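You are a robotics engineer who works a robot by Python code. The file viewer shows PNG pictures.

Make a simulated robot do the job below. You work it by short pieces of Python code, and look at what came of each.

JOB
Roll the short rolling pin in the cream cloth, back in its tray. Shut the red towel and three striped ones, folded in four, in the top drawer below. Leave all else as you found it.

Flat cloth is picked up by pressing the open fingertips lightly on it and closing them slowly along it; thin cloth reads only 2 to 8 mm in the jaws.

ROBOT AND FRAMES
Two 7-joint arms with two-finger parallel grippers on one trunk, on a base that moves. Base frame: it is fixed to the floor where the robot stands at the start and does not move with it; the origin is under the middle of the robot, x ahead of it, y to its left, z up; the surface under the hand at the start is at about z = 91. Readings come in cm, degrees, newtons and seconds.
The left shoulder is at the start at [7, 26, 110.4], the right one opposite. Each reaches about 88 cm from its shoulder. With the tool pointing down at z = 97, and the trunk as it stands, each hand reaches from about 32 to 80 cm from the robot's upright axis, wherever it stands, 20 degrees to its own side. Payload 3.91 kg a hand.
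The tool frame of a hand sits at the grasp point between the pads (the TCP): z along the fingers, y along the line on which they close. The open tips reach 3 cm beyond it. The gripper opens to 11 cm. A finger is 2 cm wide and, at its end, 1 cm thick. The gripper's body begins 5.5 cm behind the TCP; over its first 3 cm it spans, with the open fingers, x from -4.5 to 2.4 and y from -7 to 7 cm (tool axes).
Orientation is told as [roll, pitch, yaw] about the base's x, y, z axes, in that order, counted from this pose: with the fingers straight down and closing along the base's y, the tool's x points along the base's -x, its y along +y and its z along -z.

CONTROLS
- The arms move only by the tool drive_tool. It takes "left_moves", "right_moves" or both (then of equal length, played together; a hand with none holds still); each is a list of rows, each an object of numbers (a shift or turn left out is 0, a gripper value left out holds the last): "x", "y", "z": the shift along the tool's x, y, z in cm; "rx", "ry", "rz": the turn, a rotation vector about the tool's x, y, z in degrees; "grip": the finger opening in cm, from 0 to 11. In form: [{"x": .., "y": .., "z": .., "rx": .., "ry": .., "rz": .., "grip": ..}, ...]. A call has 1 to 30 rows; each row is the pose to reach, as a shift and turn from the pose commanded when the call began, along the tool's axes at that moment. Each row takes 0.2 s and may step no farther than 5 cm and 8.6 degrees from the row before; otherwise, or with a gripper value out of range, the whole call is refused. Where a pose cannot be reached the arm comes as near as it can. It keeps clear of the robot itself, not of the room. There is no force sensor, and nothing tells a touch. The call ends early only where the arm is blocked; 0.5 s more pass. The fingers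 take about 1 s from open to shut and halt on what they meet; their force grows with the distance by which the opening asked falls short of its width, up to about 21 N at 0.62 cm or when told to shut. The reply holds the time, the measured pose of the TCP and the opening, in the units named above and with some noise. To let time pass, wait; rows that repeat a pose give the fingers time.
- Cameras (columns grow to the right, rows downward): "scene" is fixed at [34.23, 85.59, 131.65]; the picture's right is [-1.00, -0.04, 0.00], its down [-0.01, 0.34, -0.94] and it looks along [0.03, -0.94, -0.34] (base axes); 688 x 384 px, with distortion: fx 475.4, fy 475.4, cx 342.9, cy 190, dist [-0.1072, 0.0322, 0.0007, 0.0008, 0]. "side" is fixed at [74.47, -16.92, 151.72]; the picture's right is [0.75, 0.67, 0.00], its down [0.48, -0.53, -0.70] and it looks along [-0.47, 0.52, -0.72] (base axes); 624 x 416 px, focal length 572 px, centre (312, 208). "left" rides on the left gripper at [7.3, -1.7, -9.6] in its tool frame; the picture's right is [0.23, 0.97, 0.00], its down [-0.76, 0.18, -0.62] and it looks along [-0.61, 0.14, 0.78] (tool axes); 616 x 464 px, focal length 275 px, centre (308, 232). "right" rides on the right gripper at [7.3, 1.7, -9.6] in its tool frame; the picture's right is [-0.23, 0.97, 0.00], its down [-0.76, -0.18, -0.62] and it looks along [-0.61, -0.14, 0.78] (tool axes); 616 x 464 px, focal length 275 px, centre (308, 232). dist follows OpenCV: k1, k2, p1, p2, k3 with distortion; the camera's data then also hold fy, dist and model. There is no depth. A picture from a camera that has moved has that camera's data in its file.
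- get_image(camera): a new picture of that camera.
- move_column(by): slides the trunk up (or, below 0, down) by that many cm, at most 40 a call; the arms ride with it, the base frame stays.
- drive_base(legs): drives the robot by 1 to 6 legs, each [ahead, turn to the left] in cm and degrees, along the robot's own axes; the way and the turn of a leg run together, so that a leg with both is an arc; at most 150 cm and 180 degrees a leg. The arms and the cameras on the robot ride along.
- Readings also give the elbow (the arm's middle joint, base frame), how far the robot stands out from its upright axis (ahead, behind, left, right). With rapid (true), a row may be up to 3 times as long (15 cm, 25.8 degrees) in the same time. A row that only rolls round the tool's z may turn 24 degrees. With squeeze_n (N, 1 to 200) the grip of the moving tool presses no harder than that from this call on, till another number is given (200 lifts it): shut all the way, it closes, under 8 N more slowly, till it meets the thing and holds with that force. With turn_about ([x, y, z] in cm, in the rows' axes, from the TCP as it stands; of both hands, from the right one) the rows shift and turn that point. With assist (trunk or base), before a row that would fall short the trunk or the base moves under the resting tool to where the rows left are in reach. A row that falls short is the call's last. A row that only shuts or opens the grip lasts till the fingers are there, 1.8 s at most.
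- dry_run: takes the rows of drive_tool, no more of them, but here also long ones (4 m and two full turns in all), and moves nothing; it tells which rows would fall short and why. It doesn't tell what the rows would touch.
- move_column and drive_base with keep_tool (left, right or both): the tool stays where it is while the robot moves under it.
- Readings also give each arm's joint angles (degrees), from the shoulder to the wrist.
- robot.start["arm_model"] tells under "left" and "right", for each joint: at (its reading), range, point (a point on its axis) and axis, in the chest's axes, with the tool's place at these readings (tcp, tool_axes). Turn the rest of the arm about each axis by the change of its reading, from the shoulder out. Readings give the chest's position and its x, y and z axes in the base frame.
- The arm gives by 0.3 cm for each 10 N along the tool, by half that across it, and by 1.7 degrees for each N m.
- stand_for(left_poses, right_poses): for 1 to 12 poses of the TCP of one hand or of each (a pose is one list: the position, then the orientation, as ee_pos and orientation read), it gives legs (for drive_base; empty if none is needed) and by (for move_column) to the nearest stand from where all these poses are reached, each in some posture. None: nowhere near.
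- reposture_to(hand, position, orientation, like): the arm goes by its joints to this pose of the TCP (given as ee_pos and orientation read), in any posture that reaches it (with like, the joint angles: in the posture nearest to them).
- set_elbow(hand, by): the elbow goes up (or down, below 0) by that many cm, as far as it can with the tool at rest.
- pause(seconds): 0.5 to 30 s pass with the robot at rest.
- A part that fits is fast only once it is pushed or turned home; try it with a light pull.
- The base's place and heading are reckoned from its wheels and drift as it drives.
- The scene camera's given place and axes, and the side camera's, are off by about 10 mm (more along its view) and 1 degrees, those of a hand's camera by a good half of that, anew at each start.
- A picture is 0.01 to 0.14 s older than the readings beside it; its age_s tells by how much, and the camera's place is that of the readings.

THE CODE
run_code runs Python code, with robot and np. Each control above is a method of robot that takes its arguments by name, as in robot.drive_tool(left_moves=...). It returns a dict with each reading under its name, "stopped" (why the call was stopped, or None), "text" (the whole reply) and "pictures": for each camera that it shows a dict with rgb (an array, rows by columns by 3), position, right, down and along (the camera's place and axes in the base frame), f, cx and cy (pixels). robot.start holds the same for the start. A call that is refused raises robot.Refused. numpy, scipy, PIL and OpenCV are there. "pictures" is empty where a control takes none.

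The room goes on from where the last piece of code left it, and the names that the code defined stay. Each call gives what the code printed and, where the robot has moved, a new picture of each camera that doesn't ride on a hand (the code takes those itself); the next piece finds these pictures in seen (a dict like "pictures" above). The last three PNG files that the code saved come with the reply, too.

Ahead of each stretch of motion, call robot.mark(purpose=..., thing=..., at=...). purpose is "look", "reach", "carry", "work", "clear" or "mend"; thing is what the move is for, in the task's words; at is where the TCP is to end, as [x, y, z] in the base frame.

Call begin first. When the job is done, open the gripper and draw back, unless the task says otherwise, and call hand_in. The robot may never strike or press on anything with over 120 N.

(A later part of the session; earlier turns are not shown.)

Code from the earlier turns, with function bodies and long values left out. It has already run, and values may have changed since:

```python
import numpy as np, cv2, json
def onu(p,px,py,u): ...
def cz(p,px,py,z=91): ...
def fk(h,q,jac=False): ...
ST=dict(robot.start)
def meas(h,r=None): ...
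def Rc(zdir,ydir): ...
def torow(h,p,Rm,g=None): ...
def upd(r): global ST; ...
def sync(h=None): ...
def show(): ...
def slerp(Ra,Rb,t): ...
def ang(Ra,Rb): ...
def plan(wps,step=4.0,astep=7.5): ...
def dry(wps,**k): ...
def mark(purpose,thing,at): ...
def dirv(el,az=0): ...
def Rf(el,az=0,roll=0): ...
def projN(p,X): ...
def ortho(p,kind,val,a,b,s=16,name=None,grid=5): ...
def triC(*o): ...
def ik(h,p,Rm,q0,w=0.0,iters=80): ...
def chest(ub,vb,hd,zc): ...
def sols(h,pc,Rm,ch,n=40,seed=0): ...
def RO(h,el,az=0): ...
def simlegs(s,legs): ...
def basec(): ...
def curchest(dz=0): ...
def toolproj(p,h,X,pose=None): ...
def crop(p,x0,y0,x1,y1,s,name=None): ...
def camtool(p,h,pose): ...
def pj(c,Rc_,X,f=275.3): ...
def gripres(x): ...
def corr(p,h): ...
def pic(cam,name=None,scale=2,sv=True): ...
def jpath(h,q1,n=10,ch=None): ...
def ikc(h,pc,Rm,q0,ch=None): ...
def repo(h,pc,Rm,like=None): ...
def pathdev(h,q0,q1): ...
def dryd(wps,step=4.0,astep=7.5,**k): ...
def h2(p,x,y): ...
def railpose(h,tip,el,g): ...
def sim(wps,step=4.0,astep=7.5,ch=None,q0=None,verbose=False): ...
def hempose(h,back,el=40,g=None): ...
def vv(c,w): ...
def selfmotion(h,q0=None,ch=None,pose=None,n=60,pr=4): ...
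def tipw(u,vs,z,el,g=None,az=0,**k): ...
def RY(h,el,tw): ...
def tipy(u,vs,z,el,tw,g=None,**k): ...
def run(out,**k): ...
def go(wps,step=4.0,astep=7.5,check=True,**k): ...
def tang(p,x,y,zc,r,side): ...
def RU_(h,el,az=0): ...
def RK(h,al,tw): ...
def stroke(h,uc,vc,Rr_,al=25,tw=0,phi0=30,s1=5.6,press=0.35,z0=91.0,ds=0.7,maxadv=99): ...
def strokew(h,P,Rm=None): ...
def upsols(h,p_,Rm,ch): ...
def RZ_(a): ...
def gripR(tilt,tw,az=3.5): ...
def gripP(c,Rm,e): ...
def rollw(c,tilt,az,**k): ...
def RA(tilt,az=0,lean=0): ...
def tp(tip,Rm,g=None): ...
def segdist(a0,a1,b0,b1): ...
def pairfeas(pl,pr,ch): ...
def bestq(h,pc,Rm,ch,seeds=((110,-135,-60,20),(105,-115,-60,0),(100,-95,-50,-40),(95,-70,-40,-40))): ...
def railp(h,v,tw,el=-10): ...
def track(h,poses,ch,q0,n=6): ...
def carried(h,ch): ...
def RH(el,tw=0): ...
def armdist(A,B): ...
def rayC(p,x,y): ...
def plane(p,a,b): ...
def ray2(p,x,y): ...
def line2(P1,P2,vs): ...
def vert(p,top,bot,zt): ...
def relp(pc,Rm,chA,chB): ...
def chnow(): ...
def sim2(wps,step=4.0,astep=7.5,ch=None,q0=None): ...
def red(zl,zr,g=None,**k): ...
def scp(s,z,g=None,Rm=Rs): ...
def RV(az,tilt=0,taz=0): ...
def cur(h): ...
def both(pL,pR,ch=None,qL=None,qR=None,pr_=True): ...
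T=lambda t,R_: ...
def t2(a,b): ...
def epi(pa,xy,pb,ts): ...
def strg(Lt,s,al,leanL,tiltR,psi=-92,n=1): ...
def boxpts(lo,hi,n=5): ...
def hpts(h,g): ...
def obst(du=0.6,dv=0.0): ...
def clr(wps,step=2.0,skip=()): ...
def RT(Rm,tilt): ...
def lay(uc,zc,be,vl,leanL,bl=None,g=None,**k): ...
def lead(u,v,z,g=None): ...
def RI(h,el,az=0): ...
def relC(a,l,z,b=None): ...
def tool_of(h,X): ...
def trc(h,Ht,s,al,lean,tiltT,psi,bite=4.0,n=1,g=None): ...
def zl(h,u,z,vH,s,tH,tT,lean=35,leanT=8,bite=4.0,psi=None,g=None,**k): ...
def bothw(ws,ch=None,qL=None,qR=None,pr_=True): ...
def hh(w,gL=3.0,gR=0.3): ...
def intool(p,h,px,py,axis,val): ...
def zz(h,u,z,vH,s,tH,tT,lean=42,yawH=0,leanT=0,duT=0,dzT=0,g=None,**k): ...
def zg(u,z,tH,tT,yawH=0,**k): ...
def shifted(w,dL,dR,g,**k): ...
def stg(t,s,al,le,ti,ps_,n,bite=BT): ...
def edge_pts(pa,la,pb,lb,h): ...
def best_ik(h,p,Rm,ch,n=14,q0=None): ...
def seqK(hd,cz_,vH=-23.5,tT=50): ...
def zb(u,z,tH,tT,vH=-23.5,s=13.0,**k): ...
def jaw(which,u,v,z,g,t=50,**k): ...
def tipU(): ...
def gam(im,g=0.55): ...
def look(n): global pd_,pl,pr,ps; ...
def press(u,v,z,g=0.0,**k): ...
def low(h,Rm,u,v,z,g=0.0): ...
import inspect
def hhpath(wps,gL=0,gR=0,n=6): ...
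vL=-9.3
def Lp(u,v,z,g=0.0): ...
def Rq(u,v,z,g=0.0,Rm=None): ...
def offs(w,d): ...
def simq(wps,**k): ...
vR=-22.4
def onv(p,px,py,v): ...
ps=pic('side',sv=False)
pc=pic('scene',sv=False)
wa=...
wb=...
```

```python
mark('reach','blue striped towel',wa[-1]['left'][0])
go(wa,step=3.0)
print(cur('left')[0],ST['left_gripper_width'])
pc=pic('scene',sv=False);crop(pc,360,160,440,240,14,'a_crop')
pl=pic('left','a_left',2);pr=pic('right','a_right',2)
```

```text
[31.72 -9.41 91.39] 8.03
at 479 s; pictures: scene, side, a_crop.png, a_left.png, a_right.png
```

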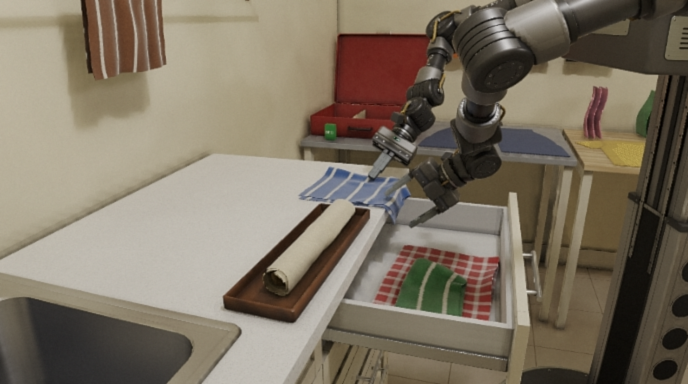

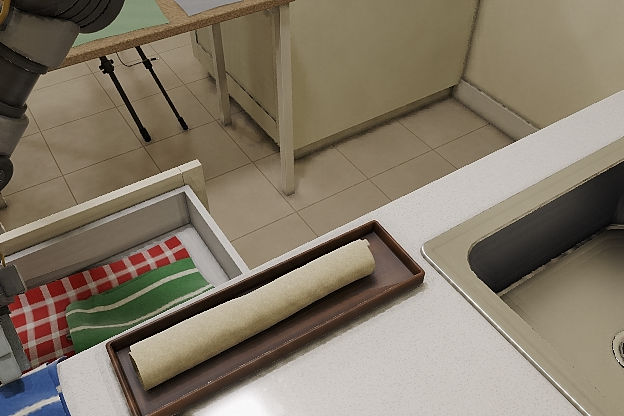

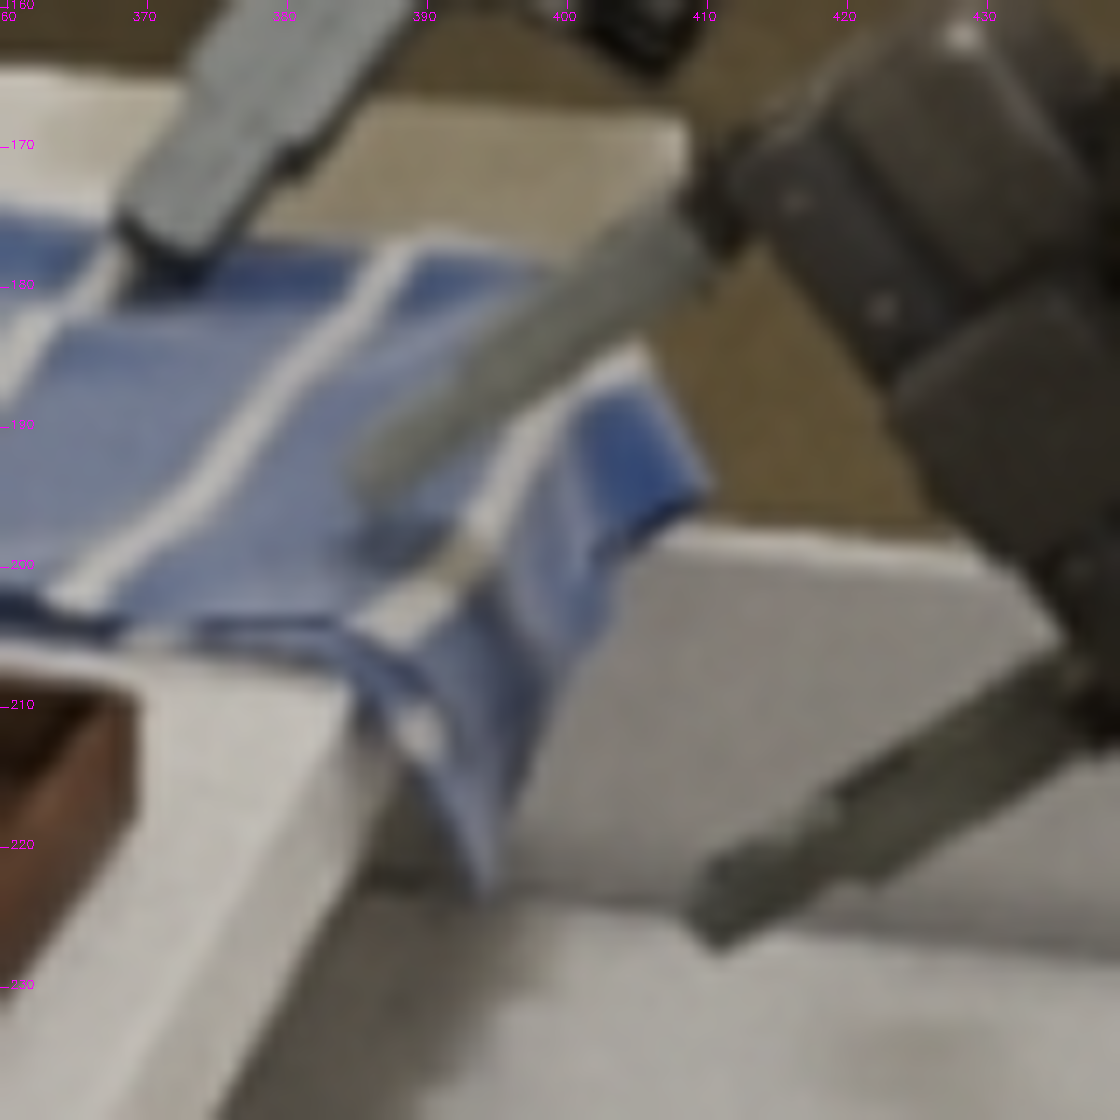

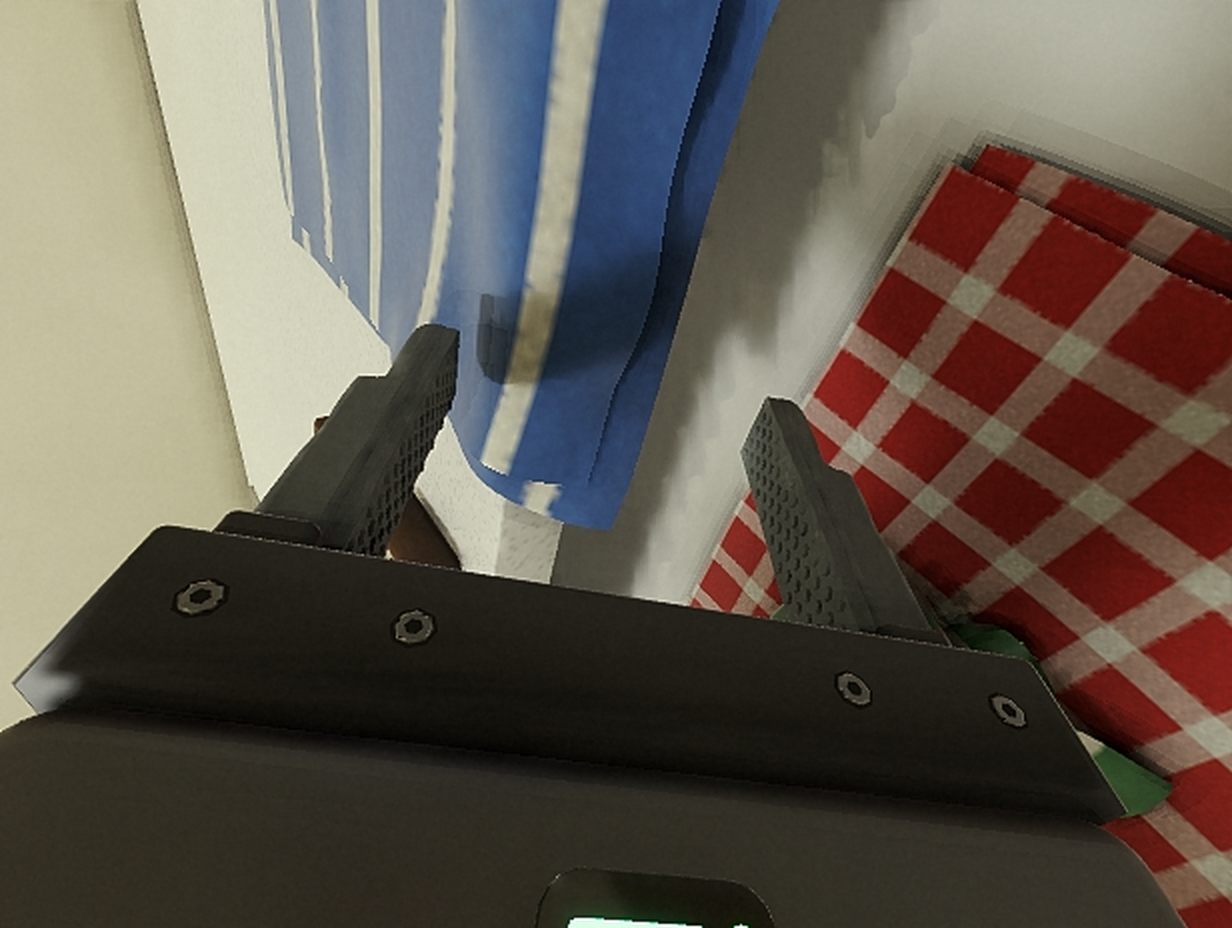

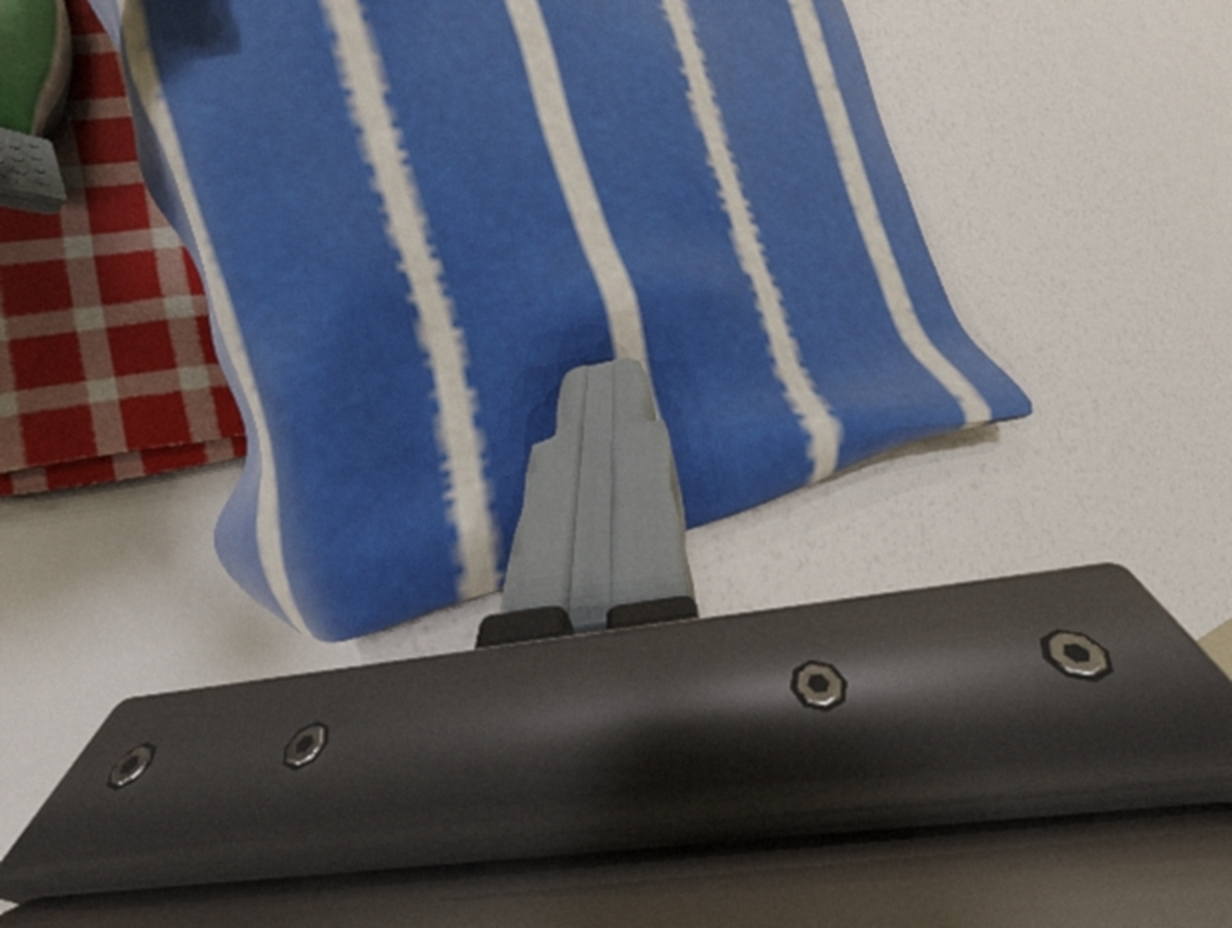

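```python
print('lip',cz(pl,248.7,258,91),cz(pl,248.0,286,91))
print('under',onu(pl,279.5,266,35.9),onu(pl,276,288,35.9),cz(pl,279.5,266,88))
for nm,pts in [('bottom',[(306,264),(320,220),(337,170),(350,120),(370,55)]),('top',[(295,240),(308,192),(326,150),(332,115),(345,55)])]:
    for px,py in pts:
        print(nm,px,py,[np.round(onu(pl,px,py,u),2) for u in (33.0,34.0,35.0)])
# scene with offset from the lower fingertip
tipL=np.array([31.45,-8.4,86.4])
print(onv(pc,408.7,224.5,-8.4-0), onv(pc,394.2,223.5,-6.2), onv(pc,384.5,208.3,-6.2),onv(pc,384,193,-8.4))
```

```text
lip [36.35 -3.34 91.  ] [35.96 -0.83 91.  ]
under [35.9  -1.75 88.43] [35.9   0.98 88.22] [36.34 -1.13 88.  ]
bottom 306 264 [array([33.  , -5.02, 89.11]), array([34.  , -3.48, 87.84]), array([35.  , -1.93, 86.56])]
bottom 320 220 [array([33.  , -8.47, 89.14]), array([34.  , -7.38, 87.87]), array([35.  , -6.28, 86.59])]
bottom 337 170 [array([ 33.  , -11.47,  89.08]), array([ 34.  , -10.77,  87.8 ]), array([ 35.  , -10.07,  86.52])]
bottom 350 120 [array([ 33.  , -13.83,  89.3 ]), array([ 34.  , -13.44,  88.04]), array([ 35.  , -13.05,  86.79])]
bottom 370 55 [array([ 33.  , -16.2 ,  89.34]), array([ 34.  , -16.12,  88.09]), array([ 35.  , -16.04,  86.85])]
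top 295 240 [array([33.  , -7.57, 90.64]), array([34.  , -6.36, 89.56]), array([35.  , -5.15, 88.49])]
top 308 192 [array([ 33.  , -10.54,  90.64]), array([34.  , -9.72, 89.56]), array([35.  , -8.9 , 88.49])]
top 326 150 [array([ 33.  , -12.57,  90.24]), array([ 34.  , -12.02,  89.11]), array([ 35.  , -11.46,  87.98])]
top 332 115 [array([ 33.  , -14.04,  90.46]), array([ 34.  , -13.67,  89.36]), array([ 35.  , -13.31,  88.26])]
top 345 55 [array([ 33.  , -16.05,  90.64]), array([ 34.  , -15.95,  89.56]), array([ 35.  , -15.85,  88.49])]
[25.94 -8.4  87.24] [28.92 -6.2  88.03] [31.28 -6.2  91.46] [31.98 -8.4  94.3 ]
at 479 s; pictures: none, as the robot has not moved
```

```python
wb=[jaw('L',33.6,vL,85.4,8.6,n=1),jaw('L',36.5,vL,85.3,8.6,n=3),jaw('L',35.8,vL,86.2,7.6,n=2),jaw('L',35.1,vL,87.3,6.3,n=2),jaw('L',34.95,vL,88.7,4.7,n=2),jaw('L',35.15,vL,90.0,3.0,n=2)]
print(np.array(hhpath(wb,8.6,0)));clr(wb)
mark('reach','blue striped towel',wb[-1]['left'][0])
go(wb)
print(cur('left')[0],ST['left_gripper_width'])
pc=pic('scene',sv=False);crop(pc,360,160,440,240,14,'a_crop')
pl=pic('left','a_left',2)
```

```text
[6.5 5.4 5.5 6.  6.5 6.9]
left clear {'counter': (np.float64(0.8), 12)} of 13
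[33.67 -9.42 93.33] 3.03
at 482 s; pictures: scene, side, a_crop.png, a_left.png
```

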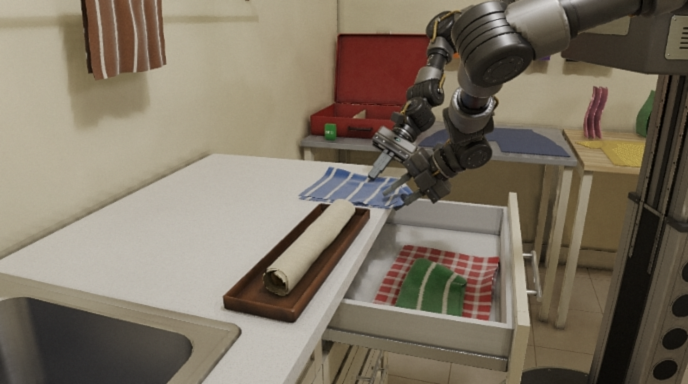

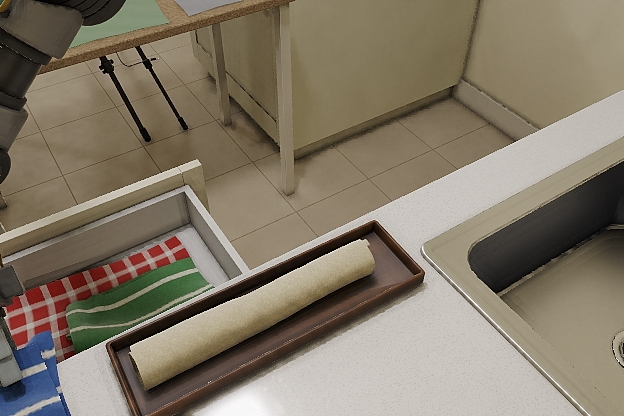

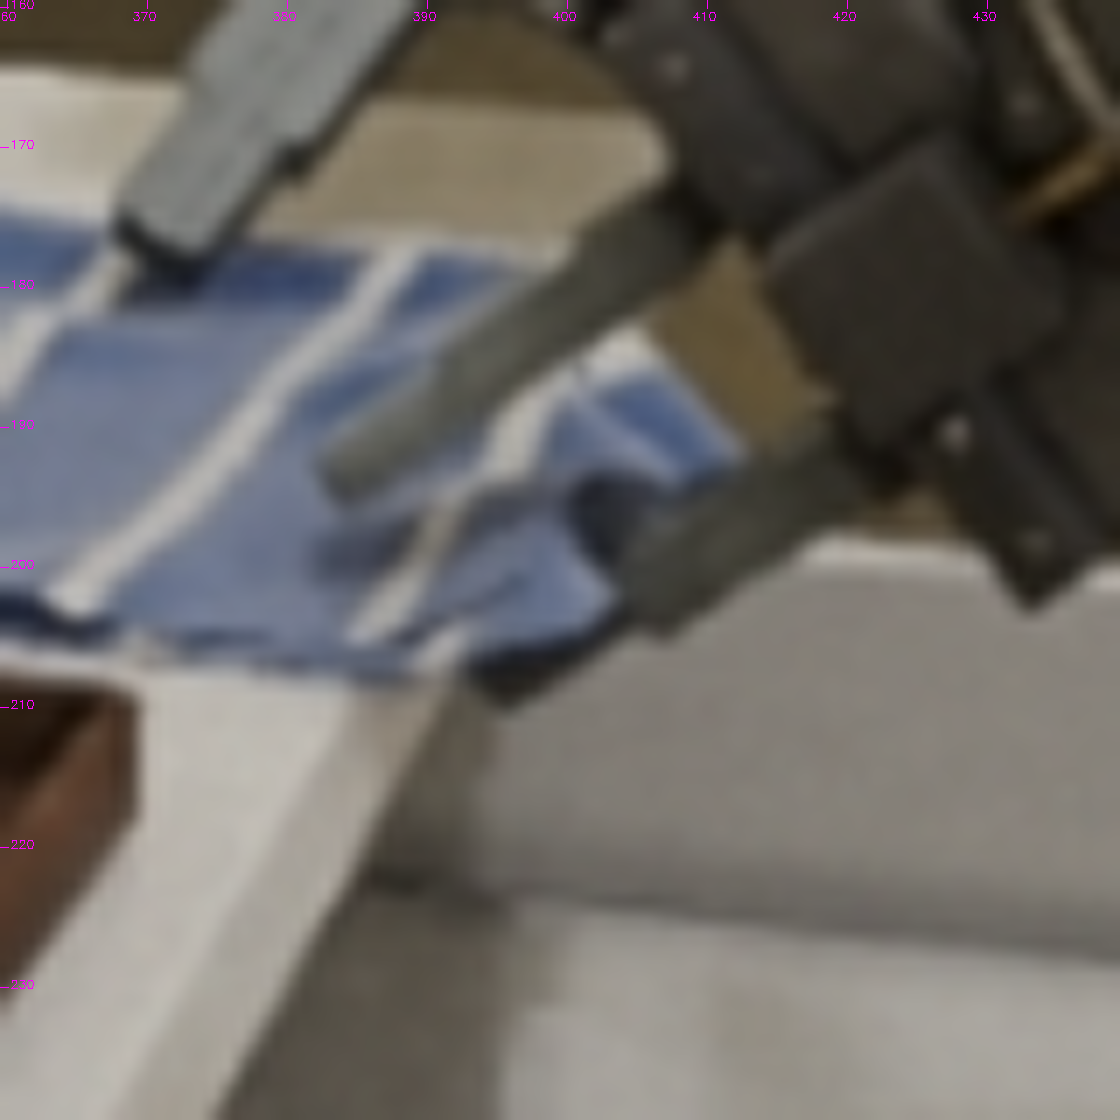

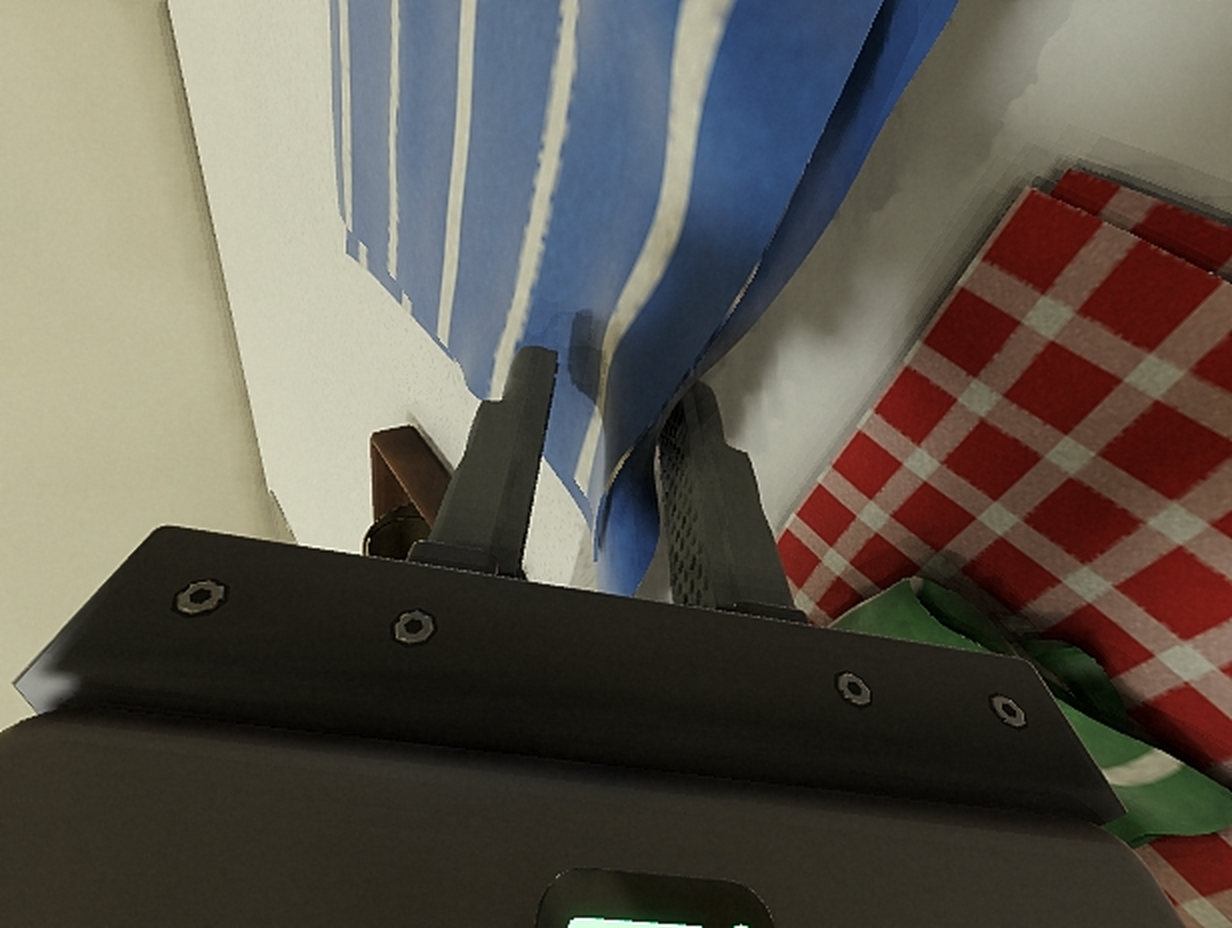

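```python
crop(gam(pl,0.6) if False else pl,270,130,400,310,7,'a_left')
ps=pic('side',sv=False);crop(ps,0,300,100,416,10,'a_side')
pr=pic('right',sv=False);crop(pr,0,0,200,150,6,'a_right')
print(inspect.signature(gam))
```

```text
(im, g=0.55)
at 482 s; pictures: a_left.png, a_side.png, a_right.png
```

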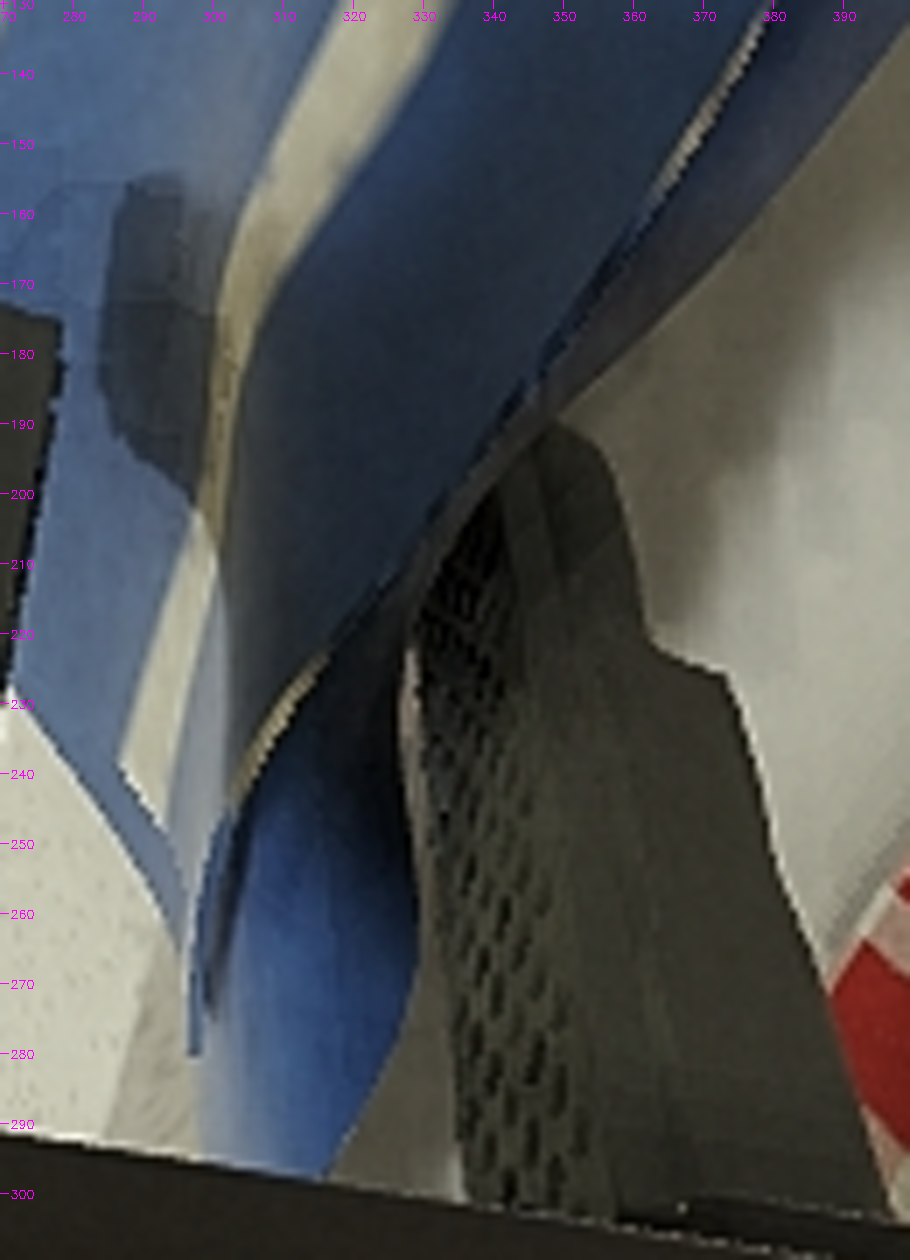

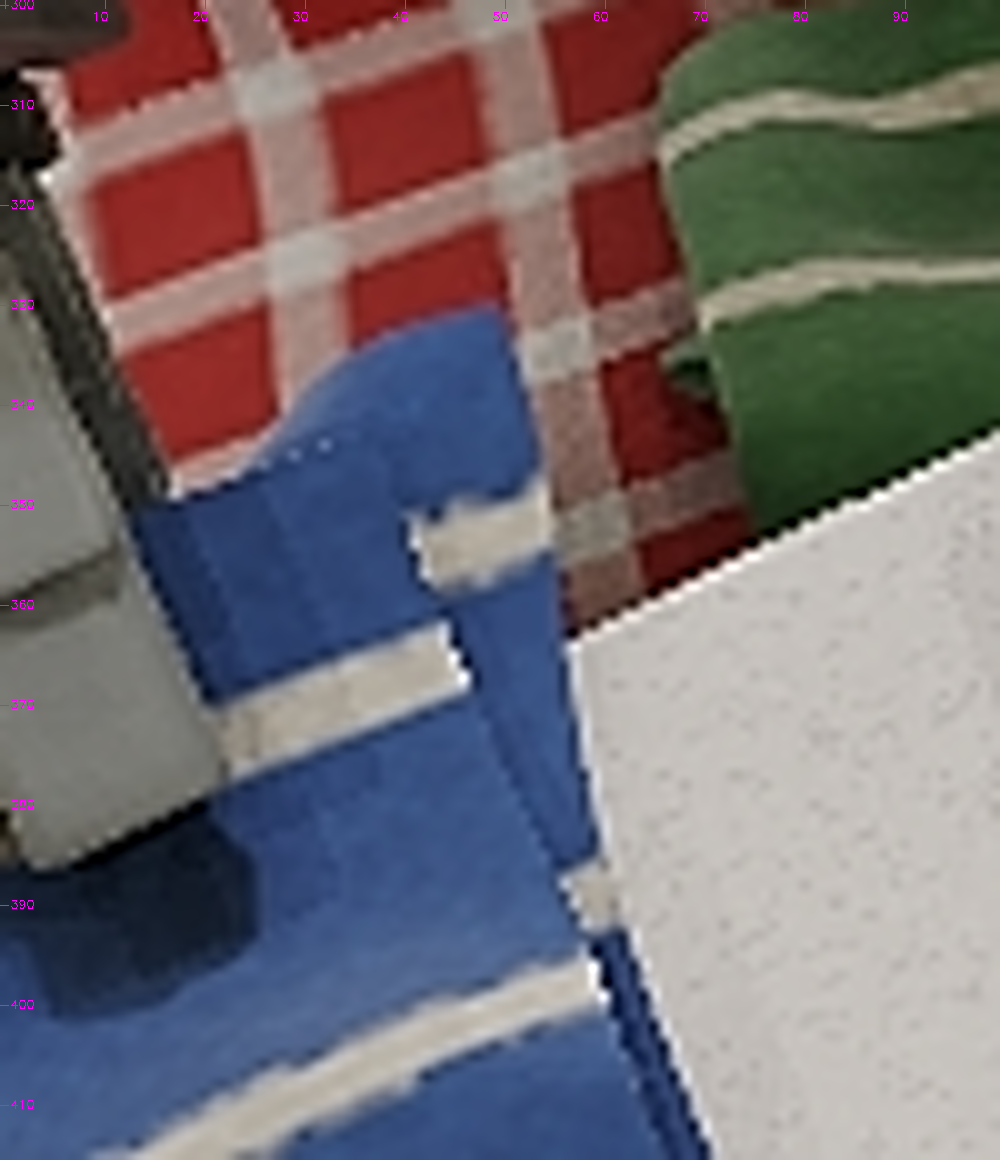

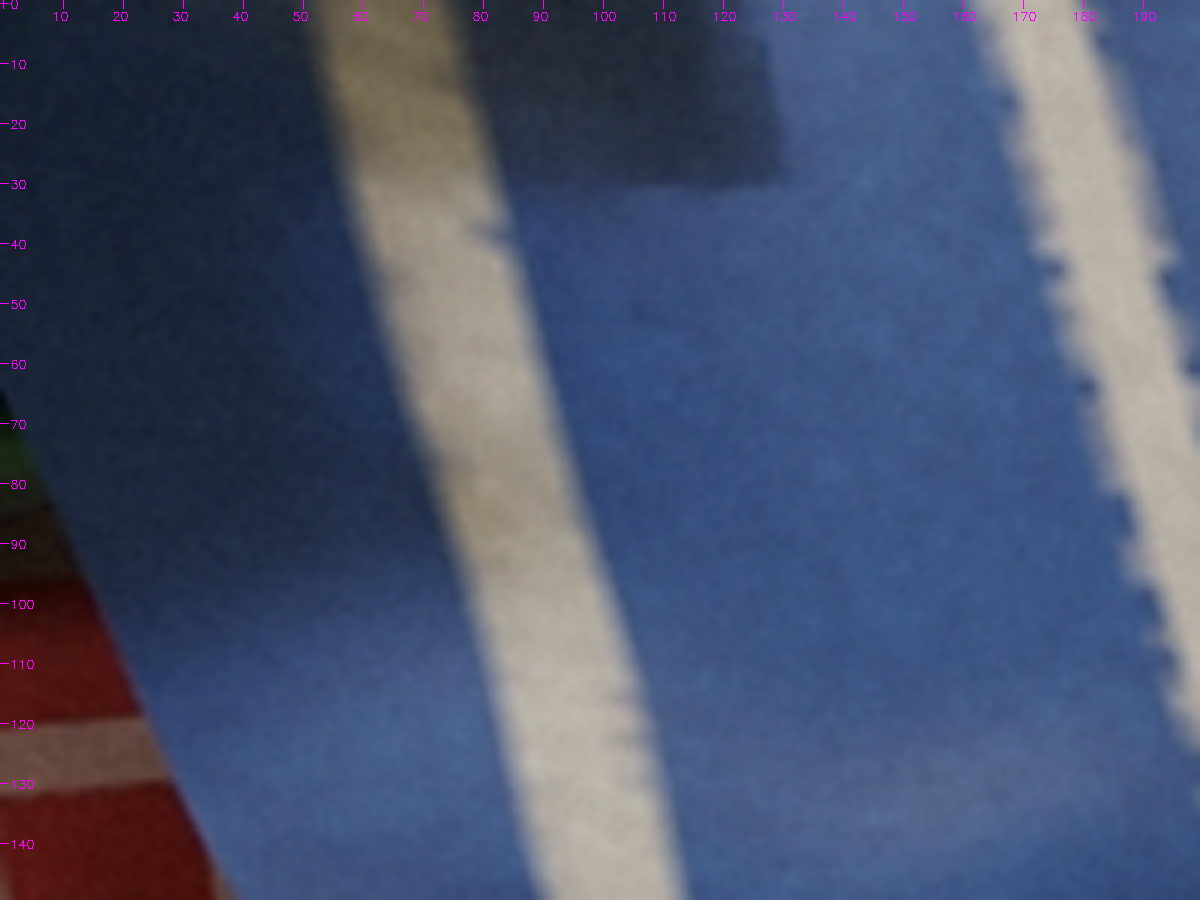

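```python
wc=[jaw('L',33.1,vL,90.4,3.0,n=4),jaw('L',33.05,vL,91.9,3.0,n=3),jaw('L',33.7,vL,93.1,3.0,n=3)]
mark('mend','blue striped towel',wc[-1]['left'][0])
go(wc)
print(cur('left')[0],ST['left_gripper_width'])
pc=pic('scene',sv=False);crop(pc,360,160,440,240,14,'a_crop')
pl=pic('left',sv=False);crop(pl,230,120,420,310,6,'a_left')
ps=pic('side',sv=False);crop(ps,0,300,100,416,10,'a_side')
```

```text
[32.21 -9.4  96.39] 3.03
at 484 s; pictures: scene, side, a_crop.png, a_left.png, a_side.png
```

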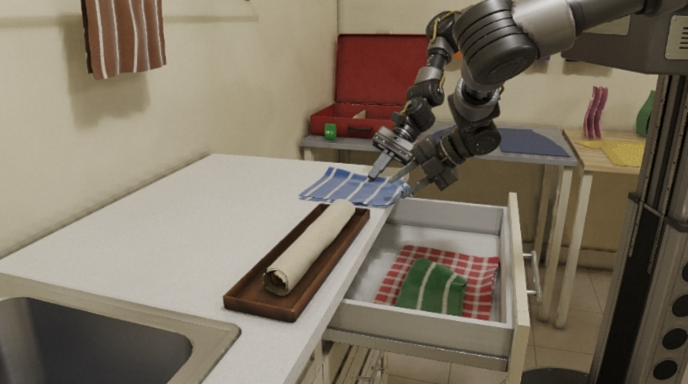

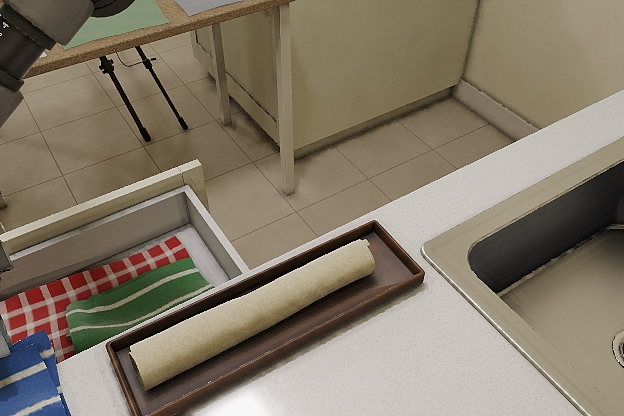

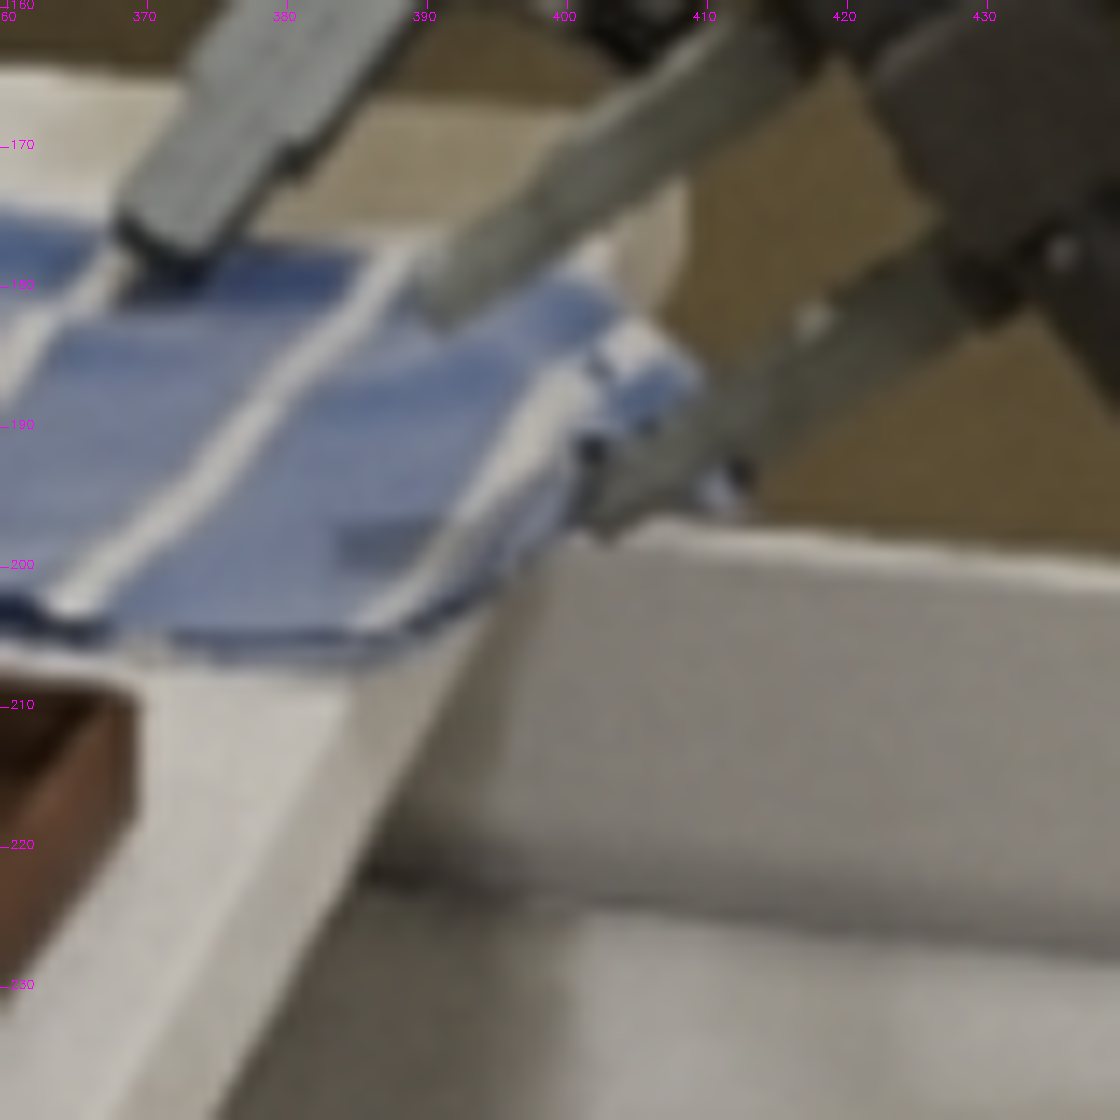

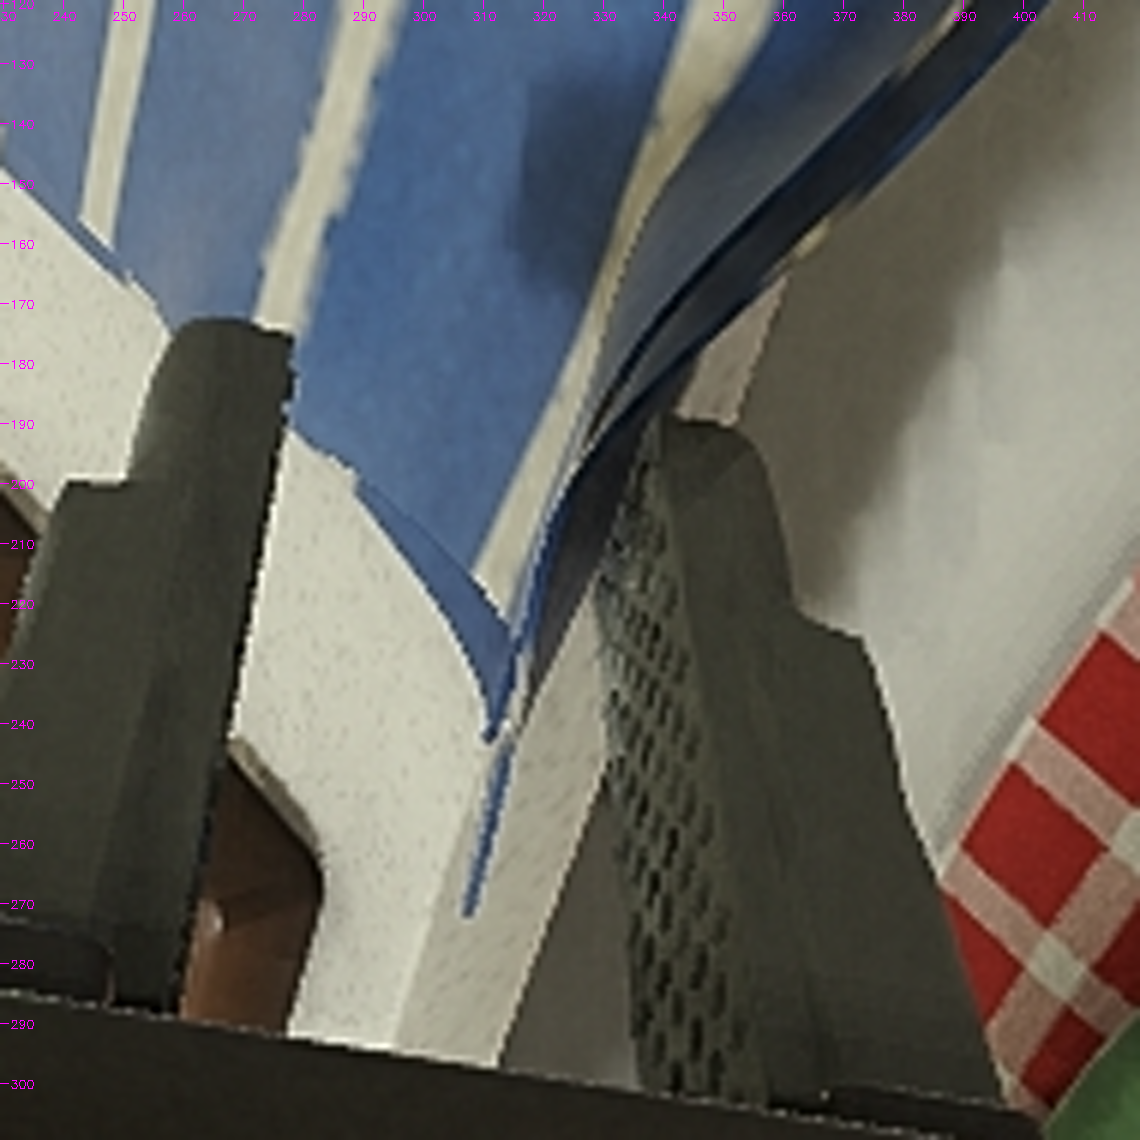

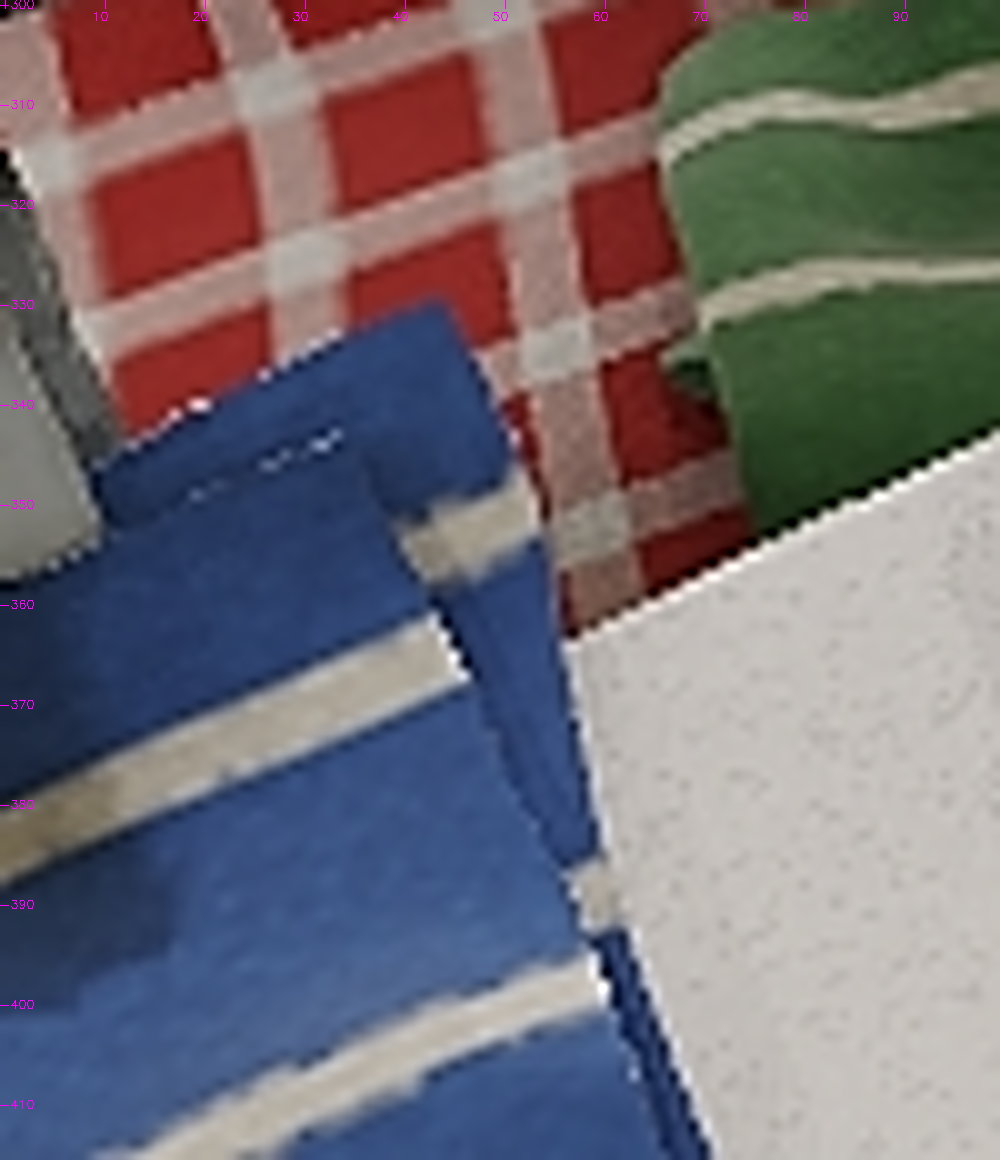

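```python
wd=[jaw('L',35.6,vL,91.75,2.4,n=6)]
mark('reach','blue striped towel',wd[-1]['left'][0])
go(wd)
print(cur('left')[0],ST['left_gripper_width'])
pc=pic('scene',sv=False);crop(pc,360,160,440,240,14,'a_crop')
pl=pic('left',sv=False);crop(pl,230,120,420,310,6,'a_left')
ps=pic('side',sv=False);crop(ps,0,300,100,416,10,'a_side')
```

```text
[33.88 -9.36 94.78] 2.44
at 486 s; pictures: scene, side, a_crop.png, a_left.png, a_side.png
```

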